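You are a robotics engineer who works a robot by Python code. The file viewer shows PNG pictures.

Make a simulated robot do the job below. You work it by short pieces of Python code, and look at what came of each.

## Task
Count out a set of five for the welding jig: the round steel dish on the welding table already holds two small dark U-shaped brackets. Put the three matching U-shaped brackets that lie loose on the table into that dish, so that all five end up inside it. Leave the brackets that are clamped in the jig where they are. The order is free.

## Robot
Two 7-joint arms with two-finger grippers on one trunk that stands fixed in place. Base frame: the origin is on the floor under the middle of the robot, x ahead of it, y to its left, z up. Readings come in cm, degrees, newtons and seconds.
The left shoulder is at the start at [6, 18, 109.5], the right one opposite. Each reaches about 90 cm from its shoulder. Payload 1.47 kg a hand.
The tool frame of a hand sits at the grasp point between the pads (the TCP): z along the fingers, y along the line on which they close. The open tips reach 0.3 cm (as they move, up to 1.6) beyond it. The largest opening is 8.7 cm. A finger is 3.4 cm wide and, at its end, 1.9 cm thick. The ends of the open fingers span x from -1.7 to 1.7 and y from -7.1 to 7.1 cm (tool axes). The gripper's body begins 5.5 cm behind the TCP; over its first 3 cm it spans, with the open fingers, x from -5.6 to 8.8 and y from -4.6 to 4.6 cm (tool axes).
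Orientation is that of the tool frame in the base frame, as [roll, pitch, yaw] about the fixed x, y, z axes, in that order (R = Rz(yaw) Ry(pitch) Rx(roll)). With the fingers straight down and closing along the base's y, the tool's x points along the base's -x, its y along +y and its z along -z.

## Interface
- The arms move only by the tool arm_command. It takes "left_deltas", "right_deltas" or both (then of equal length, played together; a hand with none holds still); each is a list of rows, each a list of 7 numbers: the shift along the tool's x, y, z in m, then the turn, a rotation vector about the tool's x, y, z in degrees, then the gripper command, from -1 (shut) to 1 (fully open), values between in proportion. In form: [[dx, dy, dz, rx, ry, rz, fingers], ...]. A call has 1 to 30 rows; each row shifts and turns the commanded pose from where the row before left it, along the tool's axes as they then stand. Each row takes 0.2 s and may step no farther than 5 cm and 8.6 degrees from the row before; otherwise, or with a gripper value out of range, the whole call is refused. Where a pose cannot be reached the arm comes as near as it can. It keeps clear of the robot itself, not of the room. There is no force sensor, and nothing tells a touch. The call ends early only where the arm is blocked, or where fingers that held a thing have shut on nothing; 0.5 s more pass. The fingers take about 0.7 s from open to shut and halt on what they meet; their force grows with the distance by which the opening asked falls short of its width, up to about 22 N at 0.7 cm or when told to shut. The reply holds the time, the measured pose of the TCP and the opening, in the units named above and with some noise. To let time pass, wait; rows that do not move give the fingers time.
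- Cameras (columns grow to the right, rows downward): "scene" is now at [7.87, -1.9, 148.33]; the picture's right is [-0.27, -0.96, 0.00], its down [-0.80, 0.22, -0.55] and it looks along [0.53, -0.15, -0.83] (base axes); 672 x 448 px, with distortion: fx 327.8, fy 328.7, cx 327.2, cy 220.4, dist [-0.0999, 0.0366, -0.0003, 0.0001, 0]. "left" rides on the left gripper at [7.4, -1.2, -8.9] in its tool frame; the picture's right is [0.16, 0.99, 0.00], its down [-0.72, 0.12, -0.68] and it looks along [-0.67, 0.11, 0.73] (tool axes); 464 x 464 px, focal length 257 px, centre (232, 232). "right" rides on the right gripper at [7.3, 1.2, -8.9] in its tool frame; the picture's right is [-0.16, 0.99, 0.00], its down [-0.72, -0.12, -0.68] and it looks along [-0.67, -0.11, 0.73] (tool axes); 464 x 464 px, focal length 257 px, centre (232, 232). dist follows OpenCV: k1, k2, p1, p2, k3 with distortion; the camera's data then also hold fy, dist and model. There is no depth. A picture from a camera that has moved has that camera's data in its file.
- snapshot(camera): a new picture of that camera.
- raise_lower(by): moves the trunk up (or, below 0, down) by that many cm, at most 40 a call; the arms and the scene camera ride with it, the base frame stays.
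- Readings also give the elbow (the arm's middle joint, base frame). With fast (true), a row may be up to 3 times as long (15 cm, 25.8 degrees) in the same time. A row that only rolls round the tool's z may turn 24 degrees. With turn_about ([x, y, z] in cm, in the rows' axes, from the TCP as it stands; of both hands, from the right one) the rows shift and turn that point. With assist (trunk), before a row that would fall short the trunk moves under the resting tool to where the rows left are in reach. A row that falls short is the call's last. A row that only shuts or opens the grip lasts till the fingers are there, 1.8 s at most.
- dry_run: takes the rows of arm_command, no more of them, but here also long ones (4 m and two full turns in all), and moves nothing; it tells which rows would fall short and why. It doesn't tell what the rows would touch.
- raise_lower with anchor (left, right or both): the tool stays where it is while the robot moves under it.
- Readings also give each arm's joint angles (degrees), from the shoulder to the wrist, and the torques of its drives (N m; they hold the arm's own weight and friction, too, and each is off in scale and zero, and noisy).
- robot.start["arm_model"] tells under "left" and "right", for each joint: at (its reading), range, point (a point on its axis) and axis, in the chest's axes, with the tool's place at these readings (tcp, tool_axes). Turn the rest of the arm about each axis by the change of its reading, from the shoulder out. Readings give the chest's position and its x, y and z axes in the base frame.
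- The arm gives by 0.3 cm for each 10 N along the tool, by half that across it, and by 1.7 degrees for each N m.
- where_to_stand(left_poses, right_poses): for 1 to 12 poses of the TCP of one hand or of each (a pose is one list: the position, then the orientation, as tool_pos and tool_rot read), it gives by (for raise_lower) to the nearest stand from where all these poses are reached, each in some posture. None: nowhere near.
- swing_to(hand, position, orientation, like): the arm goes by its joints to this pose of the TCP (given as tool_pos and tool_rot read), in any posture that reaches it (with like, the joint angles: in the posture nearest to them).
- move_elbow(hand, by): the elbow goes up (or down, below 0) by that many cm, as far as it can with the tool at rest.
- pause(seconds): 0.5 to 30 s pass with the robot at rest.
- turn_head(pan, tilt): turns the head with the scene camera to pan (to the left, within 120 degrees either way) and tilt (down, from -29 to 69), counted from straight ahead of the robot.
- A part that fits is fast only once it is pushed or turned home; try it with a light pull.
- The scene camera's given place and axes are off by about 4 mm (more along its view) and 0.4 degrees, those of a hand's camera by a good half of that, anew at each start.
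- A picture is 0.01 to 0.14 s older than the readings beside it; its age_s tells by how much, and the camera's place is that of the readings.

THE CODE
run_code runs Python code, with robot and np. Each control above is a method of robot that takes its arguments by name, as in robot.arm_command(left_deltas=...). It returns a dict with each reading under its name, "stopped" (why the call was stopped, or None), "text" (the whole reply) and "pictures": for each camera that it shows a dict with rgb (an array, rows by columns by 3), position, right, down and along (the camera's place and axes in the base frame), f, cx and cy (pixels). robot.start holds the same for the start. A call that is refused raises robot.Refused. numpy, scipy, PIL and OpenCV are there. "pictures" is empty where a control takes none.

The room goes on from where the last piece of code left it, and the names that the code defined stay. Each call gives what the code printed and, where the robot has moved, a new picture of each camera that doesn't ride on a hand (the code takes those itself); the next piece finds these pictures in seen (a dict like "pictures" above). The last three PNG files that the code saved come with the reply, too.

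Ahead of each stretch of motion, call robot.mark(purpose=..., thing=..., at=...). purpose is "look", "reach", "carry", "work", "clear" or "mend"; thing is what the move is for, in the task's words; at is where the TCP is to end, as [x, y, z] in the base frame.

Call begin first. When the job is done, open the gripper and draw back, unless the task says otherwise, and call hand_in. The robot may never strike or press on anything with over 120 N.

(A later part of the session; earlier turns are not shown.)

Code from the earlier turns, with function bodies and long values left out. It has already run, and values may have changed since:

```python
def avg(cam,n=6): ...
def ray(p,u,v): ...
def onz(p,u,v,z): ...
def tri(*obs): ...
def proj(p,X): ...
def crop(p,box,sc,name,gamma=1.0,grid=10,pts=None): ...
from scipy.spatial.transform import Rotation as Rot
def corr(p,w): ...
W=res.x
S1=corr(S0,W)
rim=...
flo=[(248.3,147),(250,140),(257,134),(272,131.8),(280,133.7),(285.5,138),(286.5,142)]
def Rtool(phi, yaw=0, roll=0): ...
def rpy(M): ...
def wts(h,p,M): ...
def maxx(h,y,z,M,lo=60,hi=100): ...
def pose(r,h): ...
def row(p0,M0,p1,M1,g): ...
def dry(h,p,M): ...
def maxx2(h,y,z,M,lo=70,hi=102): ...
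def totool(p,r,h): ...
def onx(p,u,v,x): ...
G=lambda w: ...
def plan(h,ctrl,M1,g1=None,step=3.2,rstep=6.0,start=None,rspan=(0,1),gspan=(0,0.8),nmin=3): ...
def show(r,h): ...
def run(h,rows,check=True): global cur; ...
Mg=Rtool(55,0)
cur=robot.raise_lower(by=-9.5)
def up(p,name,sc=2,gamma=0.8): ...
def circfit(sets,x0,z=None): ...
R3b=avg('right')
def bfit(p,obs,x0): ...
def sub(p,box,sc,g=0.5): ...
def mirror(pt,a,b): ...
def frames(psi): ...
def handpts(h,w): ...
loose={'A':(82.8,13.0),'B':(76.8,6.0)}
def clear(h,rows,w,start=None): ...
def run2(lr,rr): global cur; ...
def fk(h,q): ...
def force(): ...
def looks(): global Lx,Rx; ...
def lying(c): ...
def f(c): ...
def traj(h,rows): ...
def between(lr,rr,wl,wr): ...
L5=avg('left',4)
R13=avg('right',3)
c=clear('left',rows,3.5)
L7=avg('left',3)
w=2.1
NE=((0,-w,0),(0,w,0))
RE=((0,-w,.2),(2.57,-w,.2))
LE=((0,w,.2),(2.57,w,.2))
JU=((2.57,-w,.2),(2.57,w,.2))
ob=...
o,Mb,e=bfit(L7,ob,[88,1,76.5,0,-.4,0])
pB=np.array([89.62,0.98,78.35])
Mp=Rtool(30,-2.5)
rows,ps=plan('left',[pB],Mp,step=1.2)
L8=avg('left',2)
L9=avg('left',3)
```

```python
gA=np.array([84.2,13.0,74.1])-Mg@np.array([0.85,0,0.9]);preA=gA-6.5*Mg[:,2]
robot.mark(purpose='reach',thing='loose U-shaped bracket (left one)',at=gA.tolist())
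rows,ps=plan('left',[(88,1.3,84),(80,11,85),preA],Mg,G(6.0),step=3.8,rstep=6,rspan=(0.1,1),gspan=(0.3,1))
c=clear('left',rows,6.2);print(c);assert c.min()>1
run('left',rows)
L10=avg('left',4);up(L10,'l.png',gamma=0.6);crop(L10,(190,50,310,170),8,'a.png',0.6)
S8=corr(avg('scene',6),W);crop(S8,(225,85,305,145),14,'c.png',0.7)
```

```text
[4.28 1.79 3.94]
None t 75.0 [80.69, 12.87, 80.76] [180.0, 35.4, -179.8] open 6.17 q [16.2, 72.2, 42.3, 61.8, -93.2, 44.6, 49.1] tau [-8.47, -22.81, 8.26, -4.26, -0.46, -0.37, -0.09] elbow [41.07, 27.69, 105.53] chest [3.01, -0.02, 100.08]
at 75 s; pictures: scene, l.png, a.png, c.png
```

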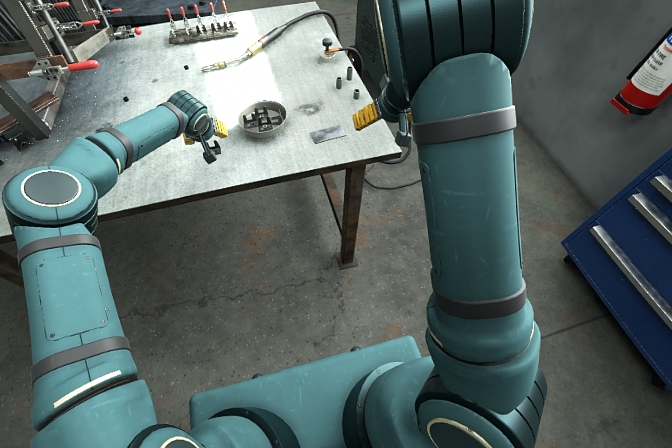

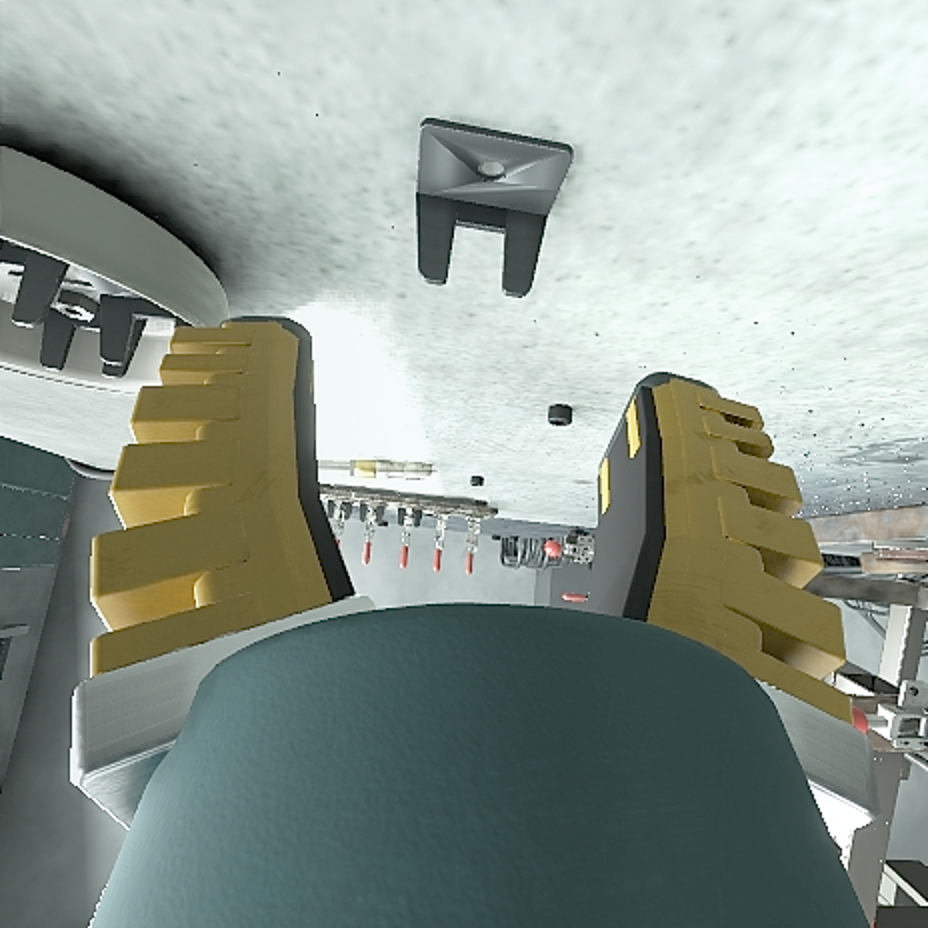

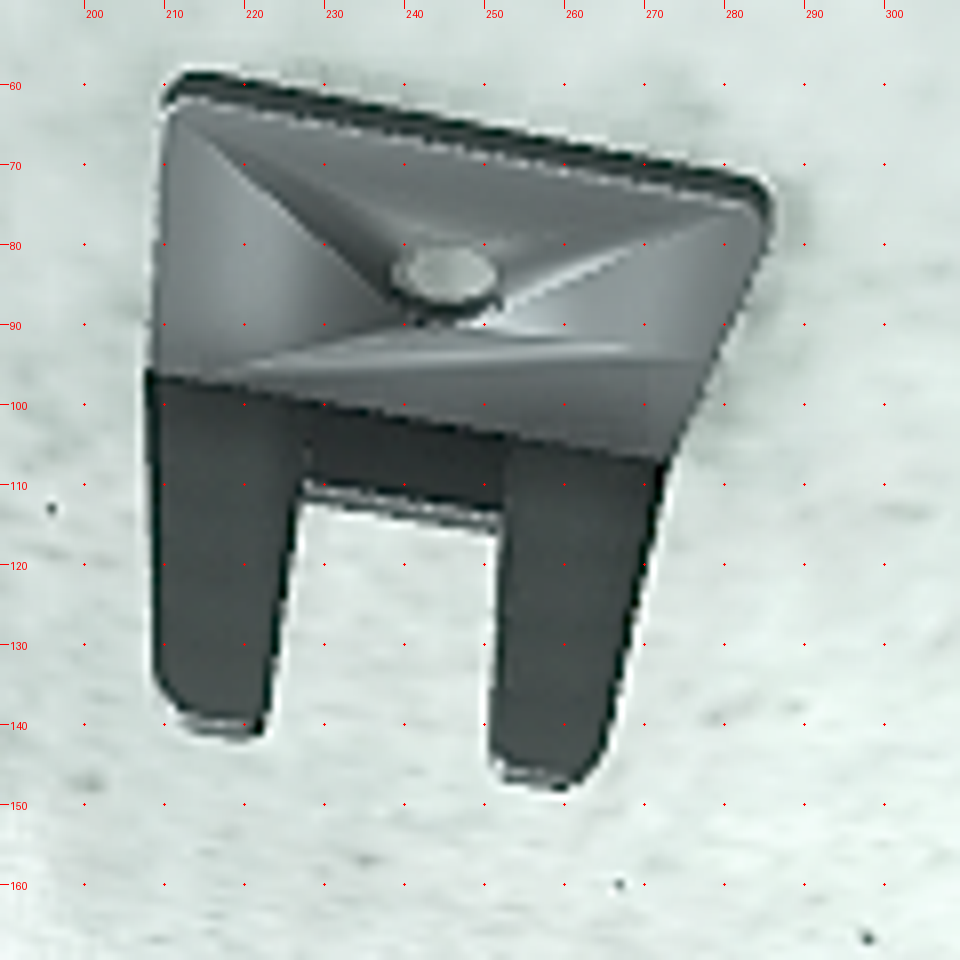

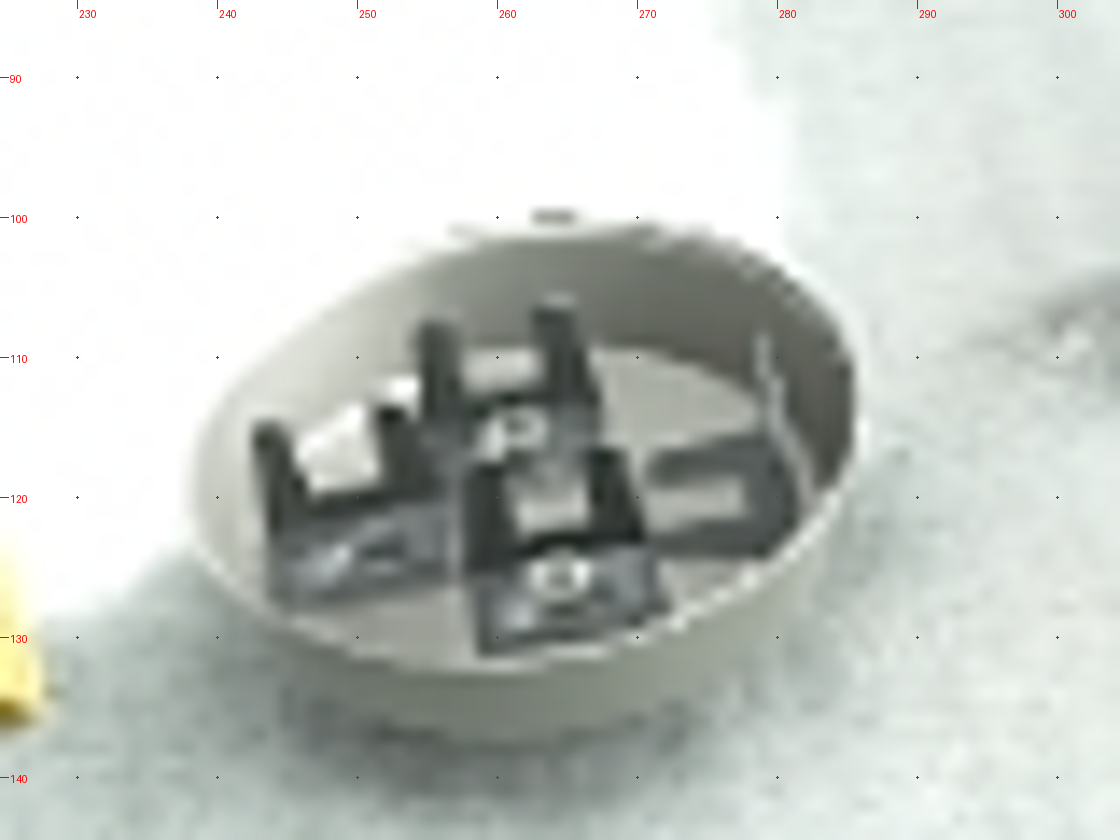

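```python
jr,jl=onz(L10,207.7,95.7,72.15),onz(L10,273,107.3,72.15);print(jr,jl,onz(L5,208.5,88.3,72.15),onz(L5,267.5,98.7,72.15))
print('near bracket edge',onz(S8,258.8,131.3,73.2),onz(S8,272.3,128.2,73.2),'B edge',onz(S8,243.8,128,73.2),onz(S8,257,125.3,73.2))
m=(jr+jl)/2;assert abs(m[0]-84)<0.4 and abs(m[1]-13.1)<0.4
Ma=Rtool(46,0);gA=np.array([84.15,m[1]-0.18,74.1])-Ma@np.array([0.85,0,0.9]);print(gA)
robot.mark(purpose='reach',thing='loose U-shaped bracket (left one)',at=gA.tolist())
rows,ps=plan('left',[gA],Ma,step=2.2);c=clear('left',rows,6.2);print(c);assert c[0]>0.7
run('left',rows+[[0,0,0,0,0,0,G(2.7)]])
L11=avg('left',3);crop(L11,(110,70,370,290),4,'a.png',0.5,grid=0)
```

```text
[83.89 10.87 72.15] [83.89 15.11 72.15] [77.8   4.   72.15] [77.8   8.17 72.15]
near bracket edge [86.33 -1.22 73.2 ] [86.58 -5.37 73.2 ] B edge [89.1  3.  73.2] [89.2  -1.06 73.2 ]
[84.14 12.81 75.34]
[1.22 4.24 0.86]
None t 77.5 [84.08, 12.78, 75.24] [180.0, 43.9, -179.8] open 3.22 q [15.2, 80.5, 39.2, 53.6, -105.5, 34.5, 56.5] tau [-8.0, -21.39, 6.93, -4.25, -0.34, -0.36, -0.08] elbow [41.62, 25.8, 100.45] chest [2.97, -0.07, 100.05]
at 78 s; pictures: scene, a.png
```

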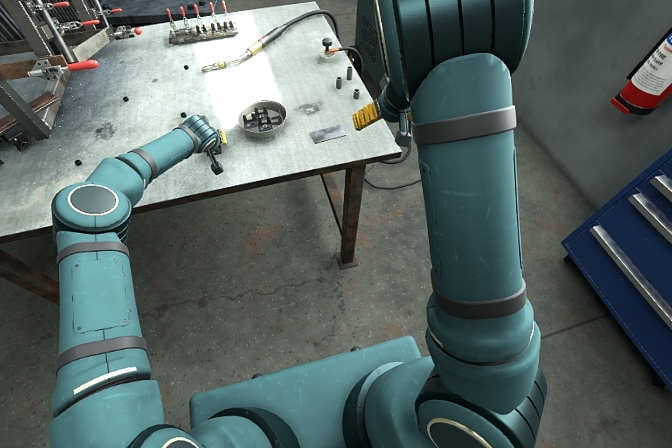

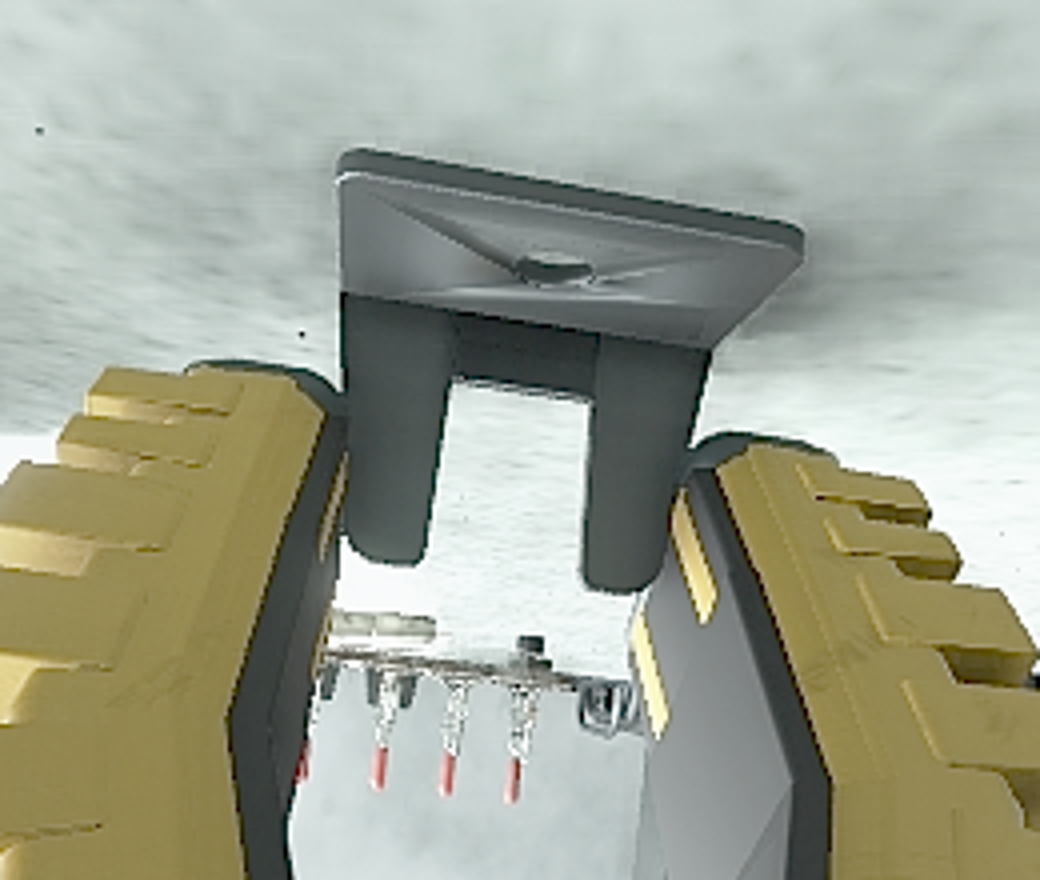

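```python
loose.pop('A')
pA=np.array([86.2,-3.0,76.85]);Mp=Rtool(40,-1)
robot.mark(purpose='carry',thing='loose U-shaped bracket (left one) into the steel dish',at=pA.tolist())
rows,ps=plan('left',[(83.5,12.5,83.5),(85,0,83.5),(86.1,-3.0,80.2)],Mp,step=3.4,rspan=(0.12,0.95))
c=clear('left',rows,3.5);print(c,ps);assert c.min()>1
run('left',rows)
L12=avg('left',3);up(L12,'l.png',gamma=0.6);crop(L12,(170,80,330,240),6,'a.png',0.5)
S9=corr(avg('scene',4),W);crop(S9,(225,85,305,145),14,'c.png',0.7)
```

```text
[2.63 2.94] [[83.99 12.58 76.75]
 [83.95 11.59 78.89]
 [84.09  9.41 80.83]
 [84.4   6.41 81.96]
 [84.82  3.24 82.26]
 [85.3   0.36 81.9 ]
 [85.76 -1.82 81.1 ]
 [86.1  -3.   80.2 ]]
None t 79.6 [85.9, -2.84, 80.23] [179.8, 50.0, 178.6] open 3.13 q [-3.0, 88.4, 39.7, 36.7, -106.6, 38.3, 59.2] tau [-8.2, -24.75, 5.89, -4.58, -0.62, -0.56, -0.05] elbow [42.22, 13.38, 100.0] chest [3.03, -0.09, 100.16]
at 80 s; pictures: scene, l.png, a.png, c.png
```

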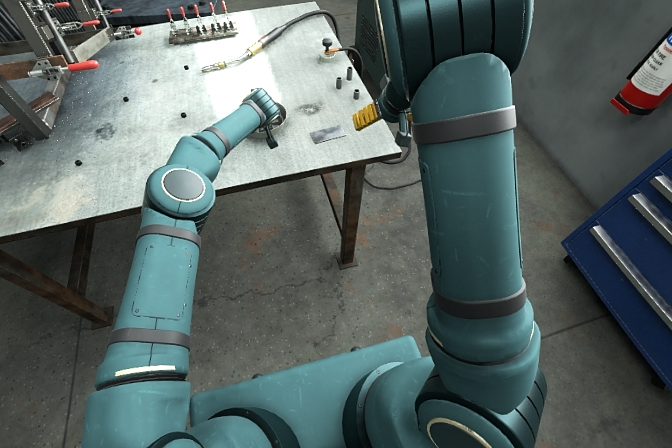

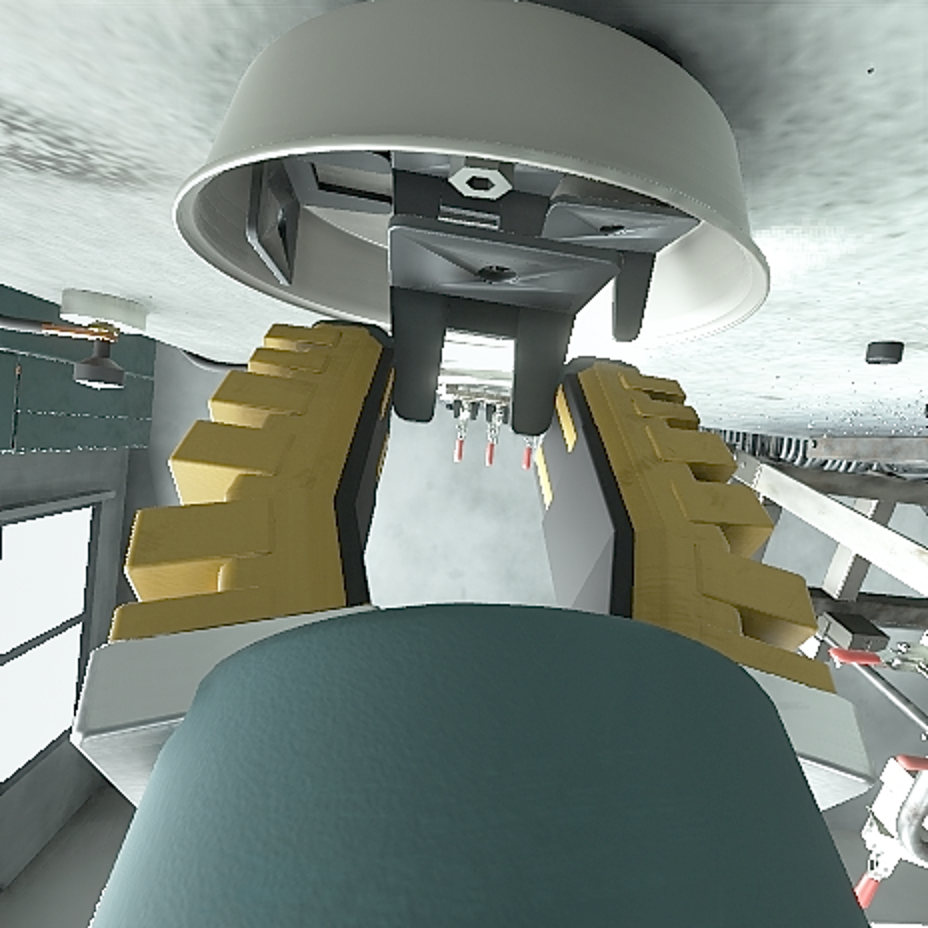

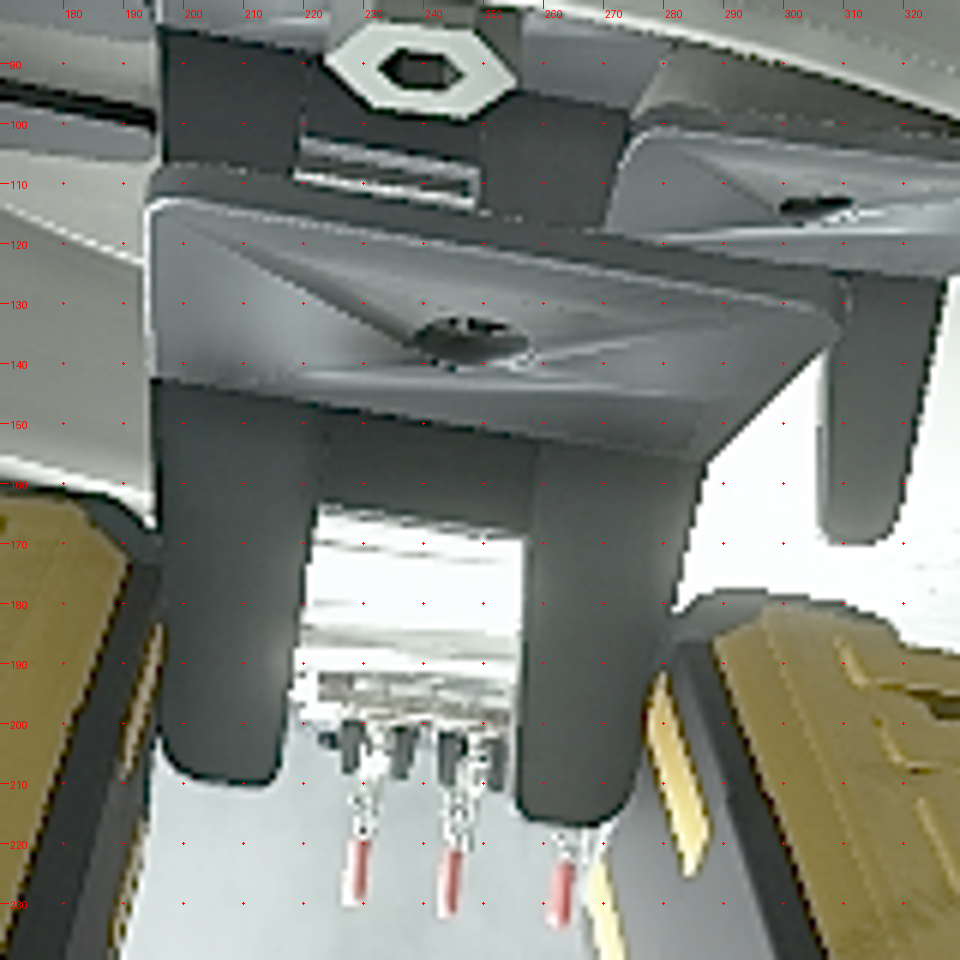

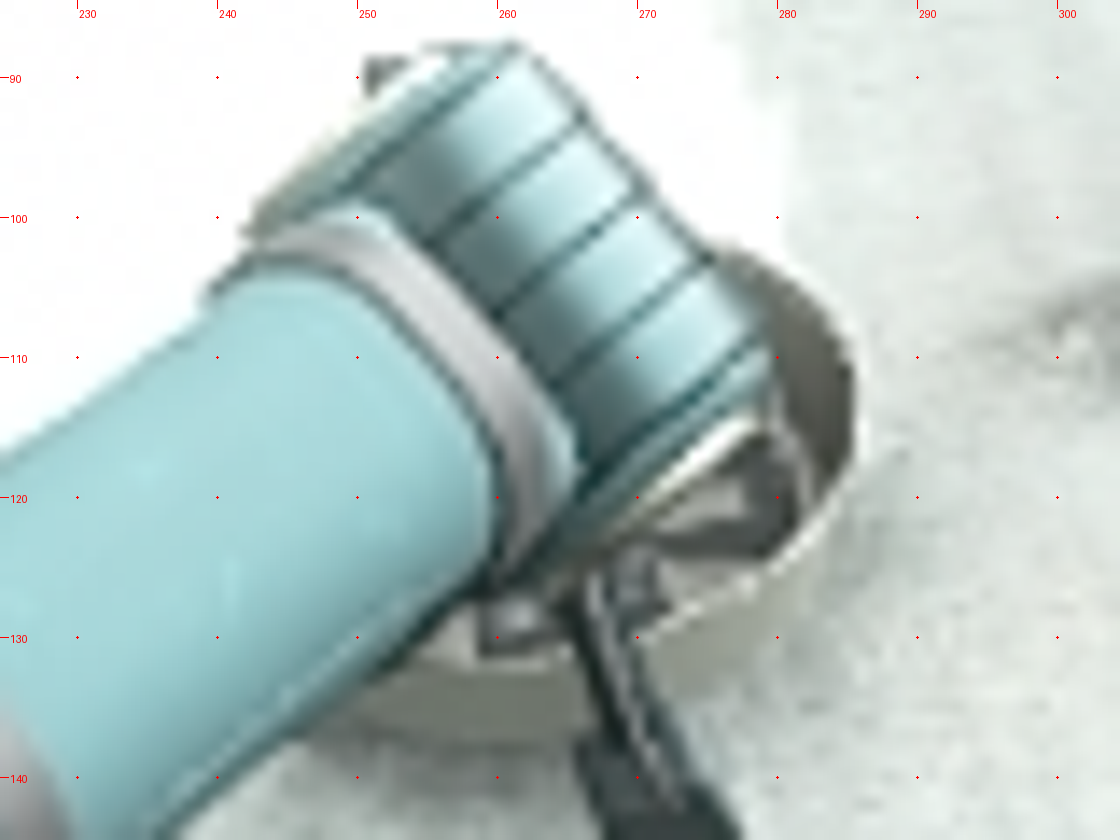

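```python
NT=((0,-w,.2),(0,w,.2))
ob=[(*NT,(202,112.5)),(*NT,(300,130.3)),(*RE,(193.3,118)),(*RE,(194,140)),(*LE,(308,136)),(*LE,(288,156)),(*JU,(200,143)),(*JU,(275,155.3)),((1.13,0,.2),(248,136.5)),((2.6,-1.28,3),(206.5,209.5)),((2.6,1.28,3),(265,217))]
o,Mb,e=bfit(L12,ob,[84,-3,76.5,0,-.1,0]);print(o,np.array(rpy(Mb)),e)
print([o+Mb@np.array(x) for x in[(0,-w,0),(0,w,0),(2.77,-w,0),(2.77,w,0)]])
print('junction',onz(L12,196,84.3,73.25),onz(L12,275,97.3,73.25))
print('nut',tri((L12,239.5,91),(R13,351,57),(S8,264.5,125.7)),tri((L12,239.5,91),(S8,264.5,125.7)),onz(L12,239.5,83.5,74.2),onz(L12,239.5,91,74.2))
print(circfit([(S1,rim),(L12,[(86.5,105),(95,89),(120,77),(160,72),(200,72),(250,77),(300,87),(345,104),(375,122),(385,143),(375,160),(345,170),(97,125),(120,140),(150,152)])],[90,-3,7.5,76]))
```

```text
[83.37 -2.87 76.71] [-0.27 -6.74 -2.51] 0.495566354593972
[array([83.28, -4.96, 76.72]), array([83.47, -0.77, 76.7 ]), array([86.03, -5.08, 77.04]), array([86.22, -0.89, 77.02])]
junction [88.89 -5.62 73.25] [88.9  -1.23 73.25]
nut (array([87.08, -3.26, 74.22]), [0.11353480390374193, 0.07825241347627104, 0.038511295402238695]) (array([87.55, -3.27, 73.88]), [0.03299952062998943, 0.032999520629979864]) [86.27 -3.41 74.2 ] [86.92 -3.34 74.2 ]
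(array([89.52, -3.07,  7.52, 76.17]), np.float64(0.7854597942972916))
at 80 s; pictures: none, as the robot has not moved
```

```python
P,M=pose(cur,'left')
pA=P+np.array([0.15,-0.2,-3.4]);Mp=Rot.from_euler('z',2.2,degrees=True).as_matrix()@M
robot.mark(purpose='carry',thing='loose U-shaped bracket (left one) into the steel dish',at=pA.tolist())
rows,ps=plan('left',[pA],Mp,step=1.2);print(clear('left',rows,4.6))
run('left',rows)
L13=avg('left',3);up(L13,'l.png',gamma=0.6)
S9=corr(avg('scene',4),W);crop(S9,(225,85,305,145),14,'c.png',0.7)
```

```text
[2.7  0.48]
None t 80.9 [86.4, -3.21, 77.37] [-180.0, 50.3, -178.8] open 3.18 q [-5.6, 94.2, 39.0, 27.4, -105.6, 36.9, 58.4] tau [-6.28, -18.69, 3.61, -2.56, 0.14, -0.01, -0.12] elbow [41.66, 10.39, 97.02] chest [3.02, -0.03, 100.1]
at 81 s; pictures: scene, l.png, c.png
```

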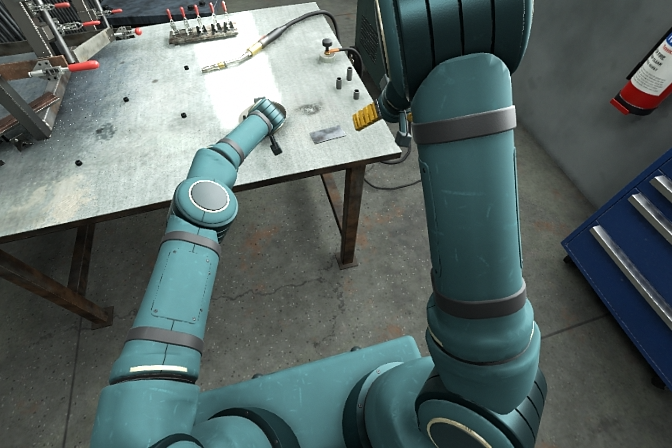

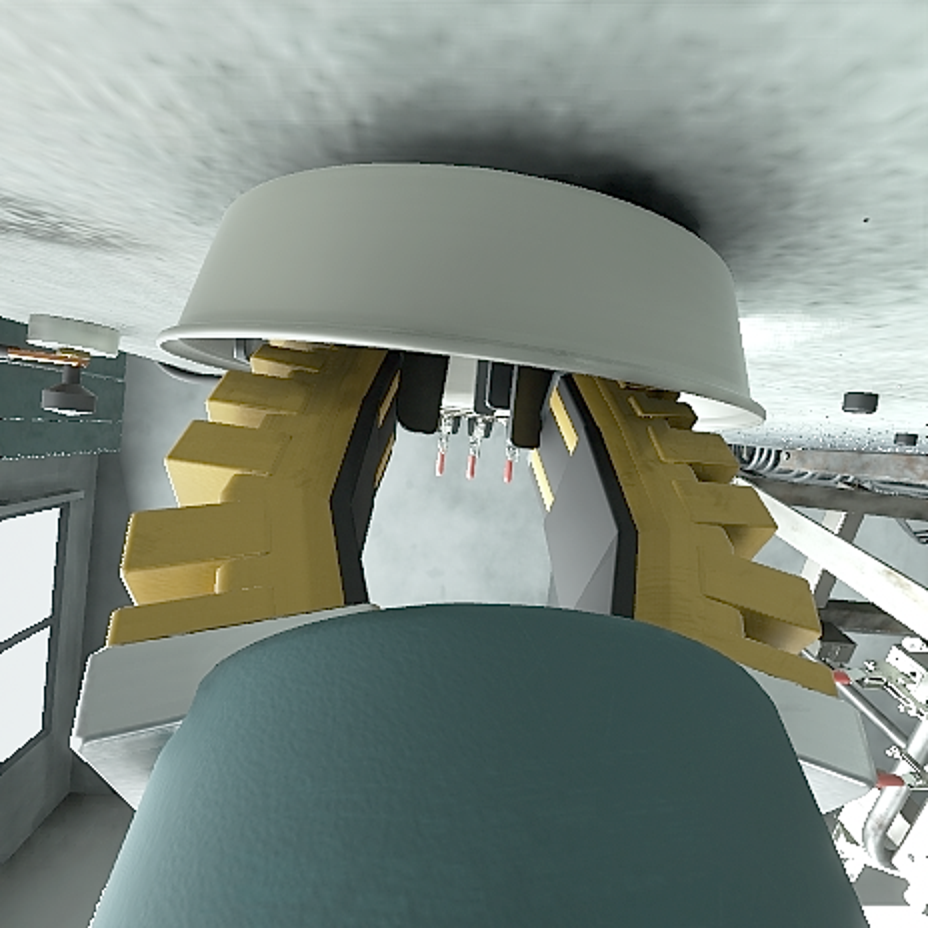

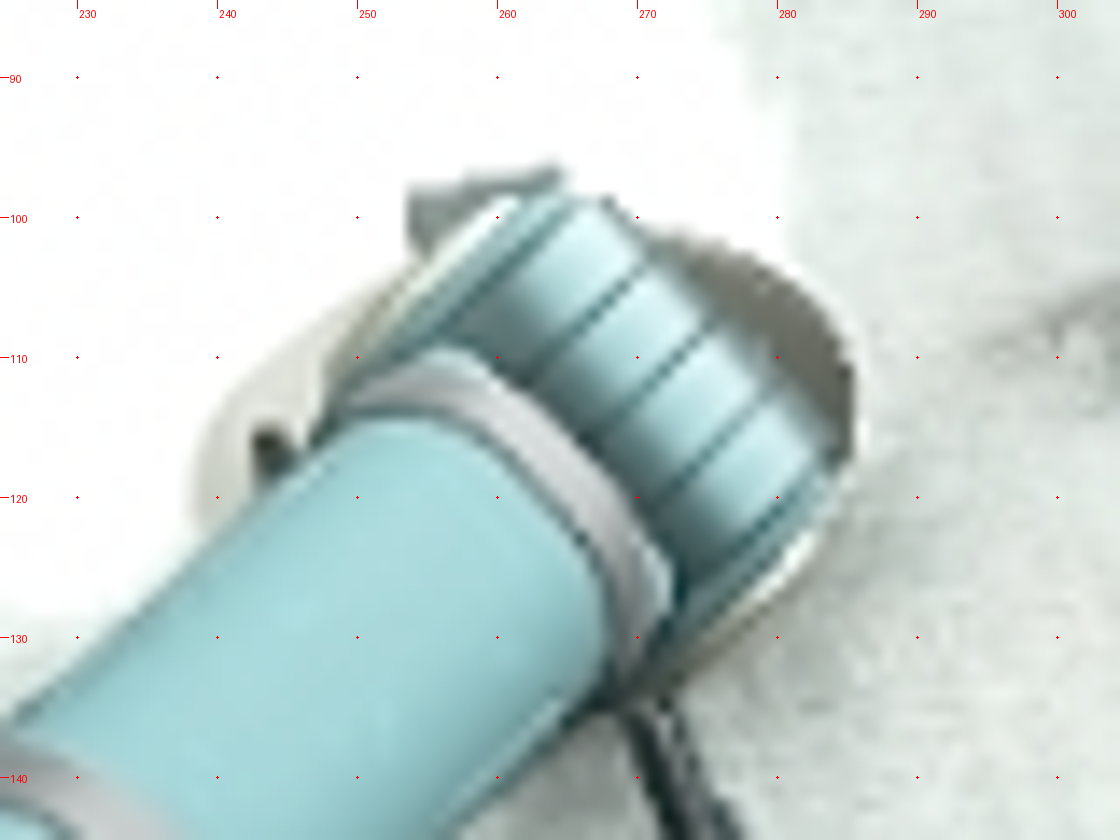

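```python
robot.mark(purpose='clear',thing='bracket in the steel dish',at=pA.tolist())
run('left',[[0,0,0,0,0,0,G(4.9)]],check=False)
L14=avg('left',3);up(L14,'l.png',gamma=0.6)
```

```text
None t 81.5 [86.28, -3.04, 76.8] [179.9, 49.8, -178.9] open 4.96 q [-5.7, 94.8, 39.1, 26.6, -105.1, 36.9, 57.6] tau [-9.44, -22.98, 5.1, -4.1, -0.18, -0.44, -0.14] elbow [41.7, 9.97, 96.62] chest [2.99, 0.04, 100.19]
at 81 s; pictures: scene, l.png
```

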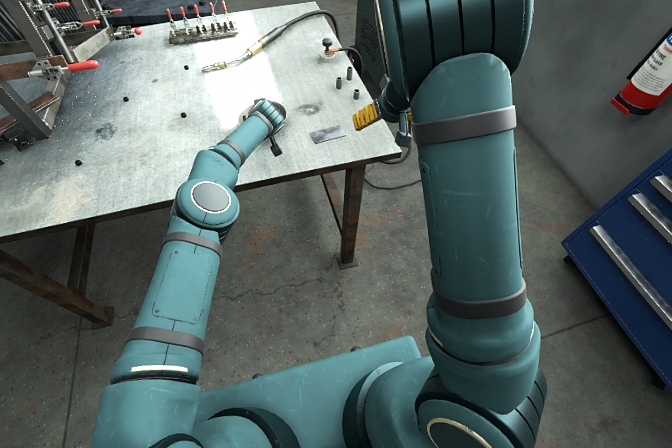

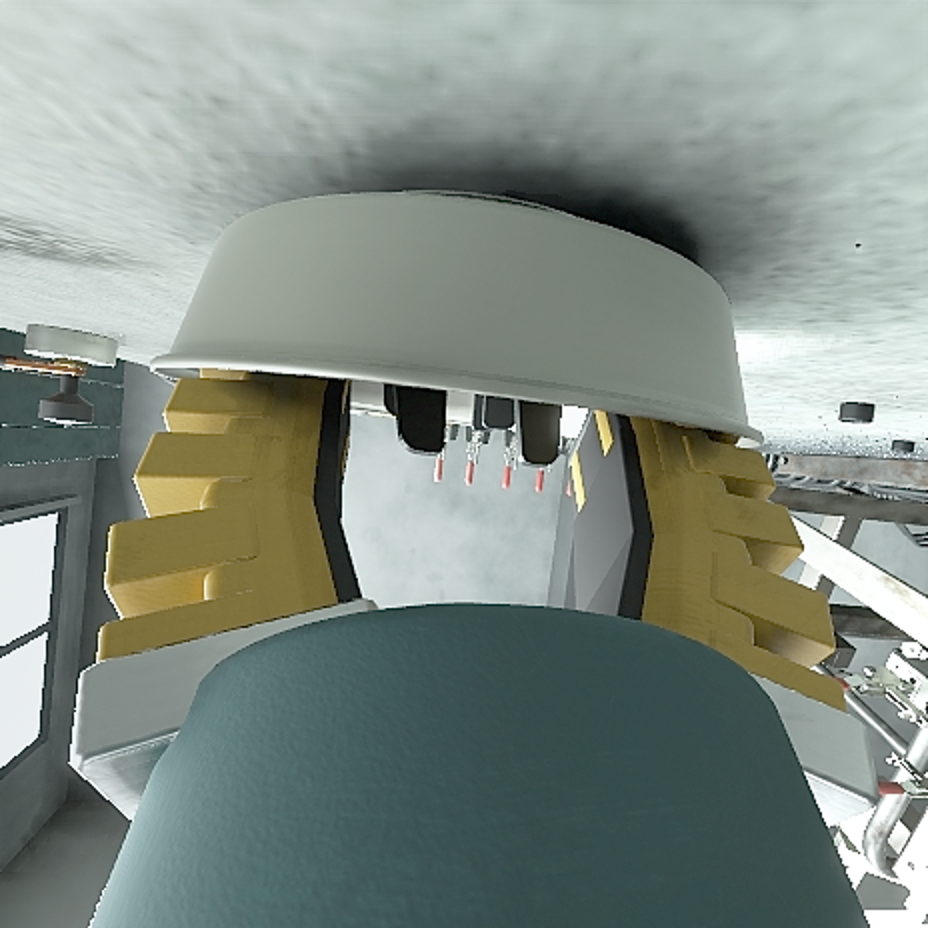

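```python
parkL=np.array([70,14,92.])
robot.mark(purpose='clear',thing='steel dish',at=parkL.tolist())
rows,ps=plan('left',[(85.5,-3.05,84),(82,-3.05,89),(76,5,91),parkL],Rtool(62,-35),1.0,step=4.0,rstep=7,rspan=(0.18,1),gspan=(0.3,1))
print(clear('left',rows,5.2),ps)
run('left',rows)
L15=avg('left',5);crop(L15,(130,100,350,260),6,'a.png',0.55)
S10=corr(avg('scene',8),W);crop(S10,(225,85,305,145),14,'c.png',0.7);crop(S10,(0,0,420,240),3,'b.png',0.8,grid=0)
```

```text
[4.24 1.19] [[86.05 -3.04 78.37]
 [85.5  -2.96 80.65]
 [84.39 -2.55 83.35]
 [82.62 -1.44 85.98]
 [80.39  0.51 88.07]
 [78.07  3.01 89.53]
 [75.87  5.72 90.51]
 [73.88  8.38 91.15]
 [72.2  10.76 91.58]
 [70.88 12.69 91.84]
 [70.   14.   92.  ]]
None t 84.1 [69.77, 13.9, 91.75] [179.7, 28.5, 144.7] open 8.7 q [32.8, 57.2, 60.7, 84.3, -70.9, 53.2, 5.5] tau [-6.64, -19.69, 10.63, -4.04, 0.05, -0.53, -0.11] elbow [34.3, 37.78, 112.43] chest [2.99, 0.04, 100.2]
at 84 s; pictures: scene, a.png, c.png, b.png
```

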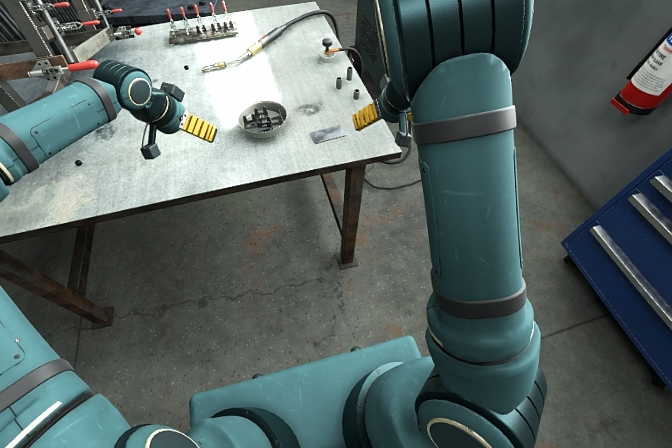

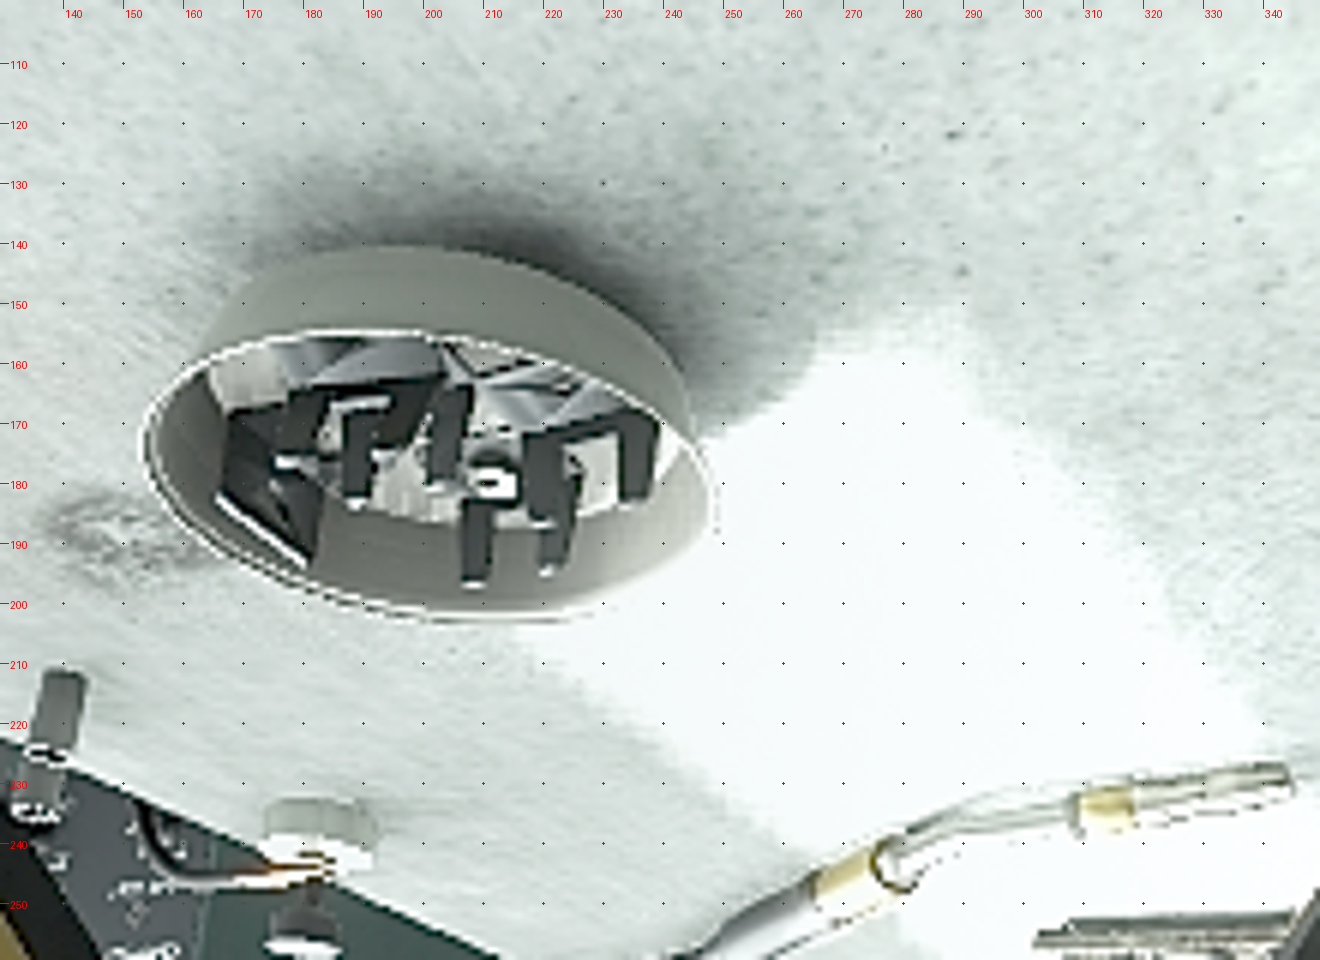

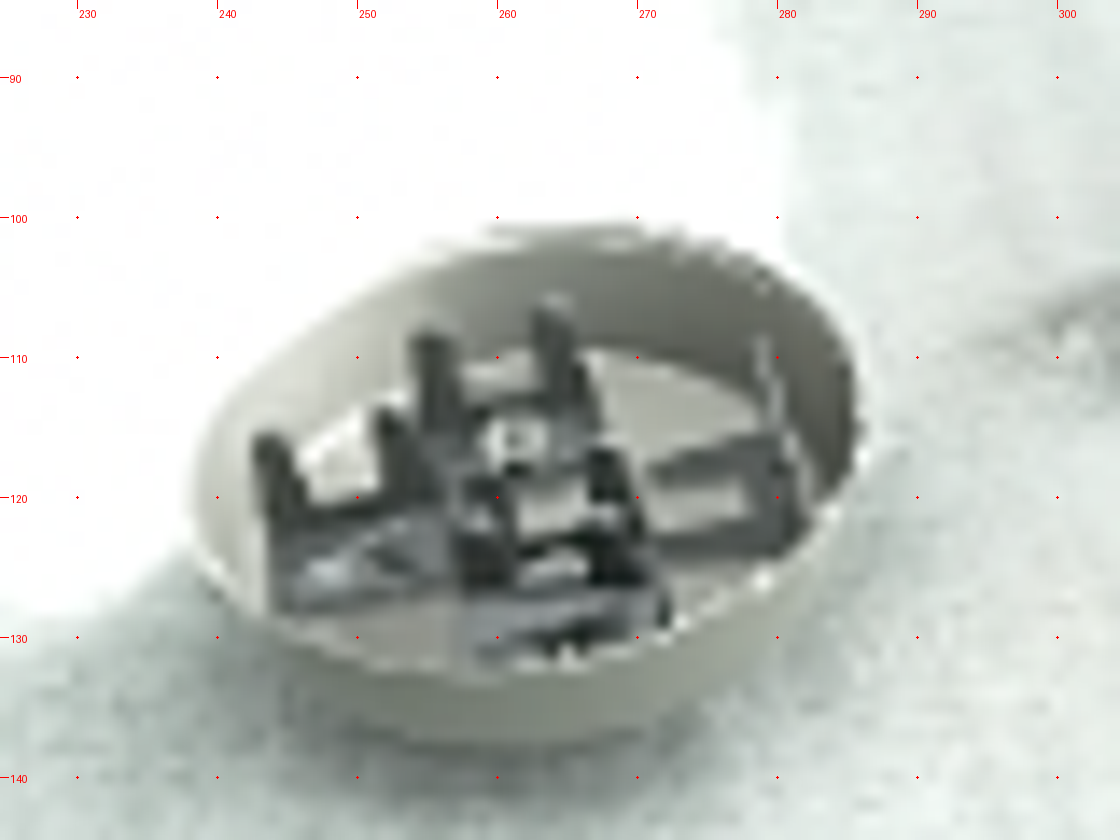

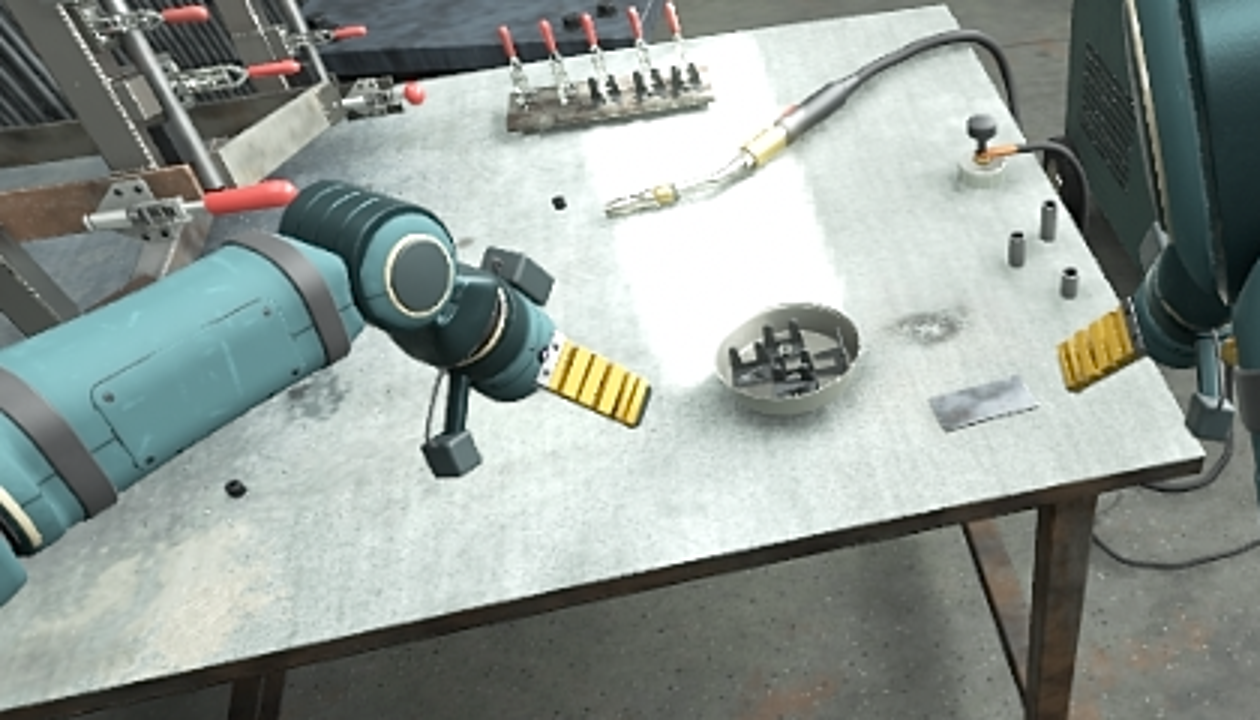

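```python
L15=avg('left',8);crop(L15,(150,140,255,210),12,'a.png',0.45)
for n,a,b in[('tip r',(177.5,176.5),(267.7,120.3)),('tip l?',(193,175),(258.7,121.5)),('junc r',(177.5,164.5),(271,126.2)),('junc l',(203,162),(257.3,127)),('nb tip r',(189,183),(267.7,116.3)),('nb tip l',(203,180.3),(259,118)),('B tip r',(220,187),(252.7,113.7)),('B tip l',(235.5,183.5),(243.7,115.5))]:
    X,e=tri((L15,*a),(S10,*b));print(n,X,np.array(e))
print(tri((L14,213.5,226.5),(L15,177.5,176.5),(S10,267.7,120.3)),tri((L14,269,232),(S10,258.7,121.5)))
```

```text
tip r [85.66 -4.42 76.97] [0.15 0.15]
tip l? [85.88 -1.81 77.06] [0.07 0.07]
junc r [85.89 -5.07 74.53] [0.08 0.08]
junc l [86.81 -1.06 74.46] [0.05 0.05]
nb tip r [88.7  -4.74 76.18] [0.01 0.01]
nb tip l [88.71 -2.11 76.18] [0.03 0.03]
B tip r [91.21 -0.53 76.27] [0.07 0.07]
B tip l [91.24  2.2  76.18] [0.06 0.06]
(array([85.33, -4.17, 77.24]), [0.2053577140405314, 0.1671119816048851, 0.284196816015452]) (array([85.64, -1.68, 77.27]), [0.13881571041708698, 0.1388157104170772])
at 84 s; pictures: a.png
```

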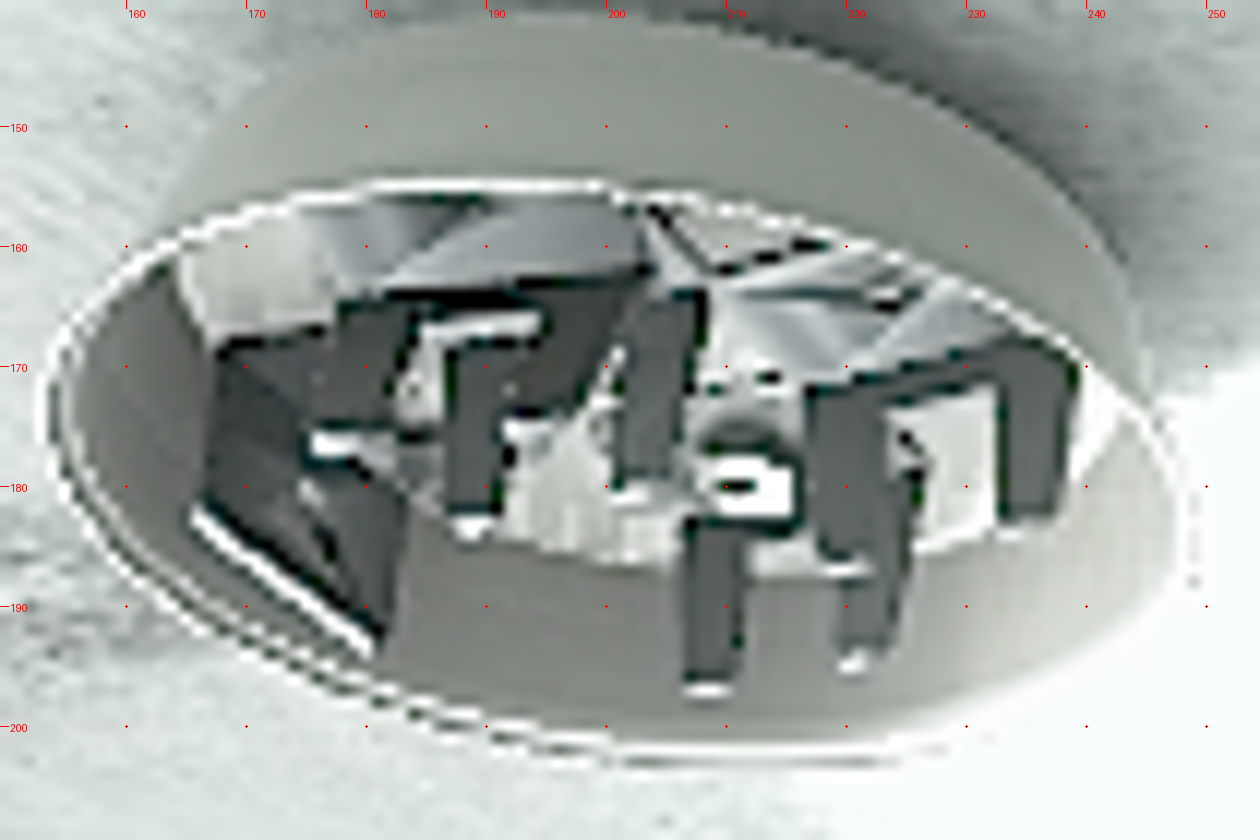

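Request:
hand_in()

```text
Handed in.
```

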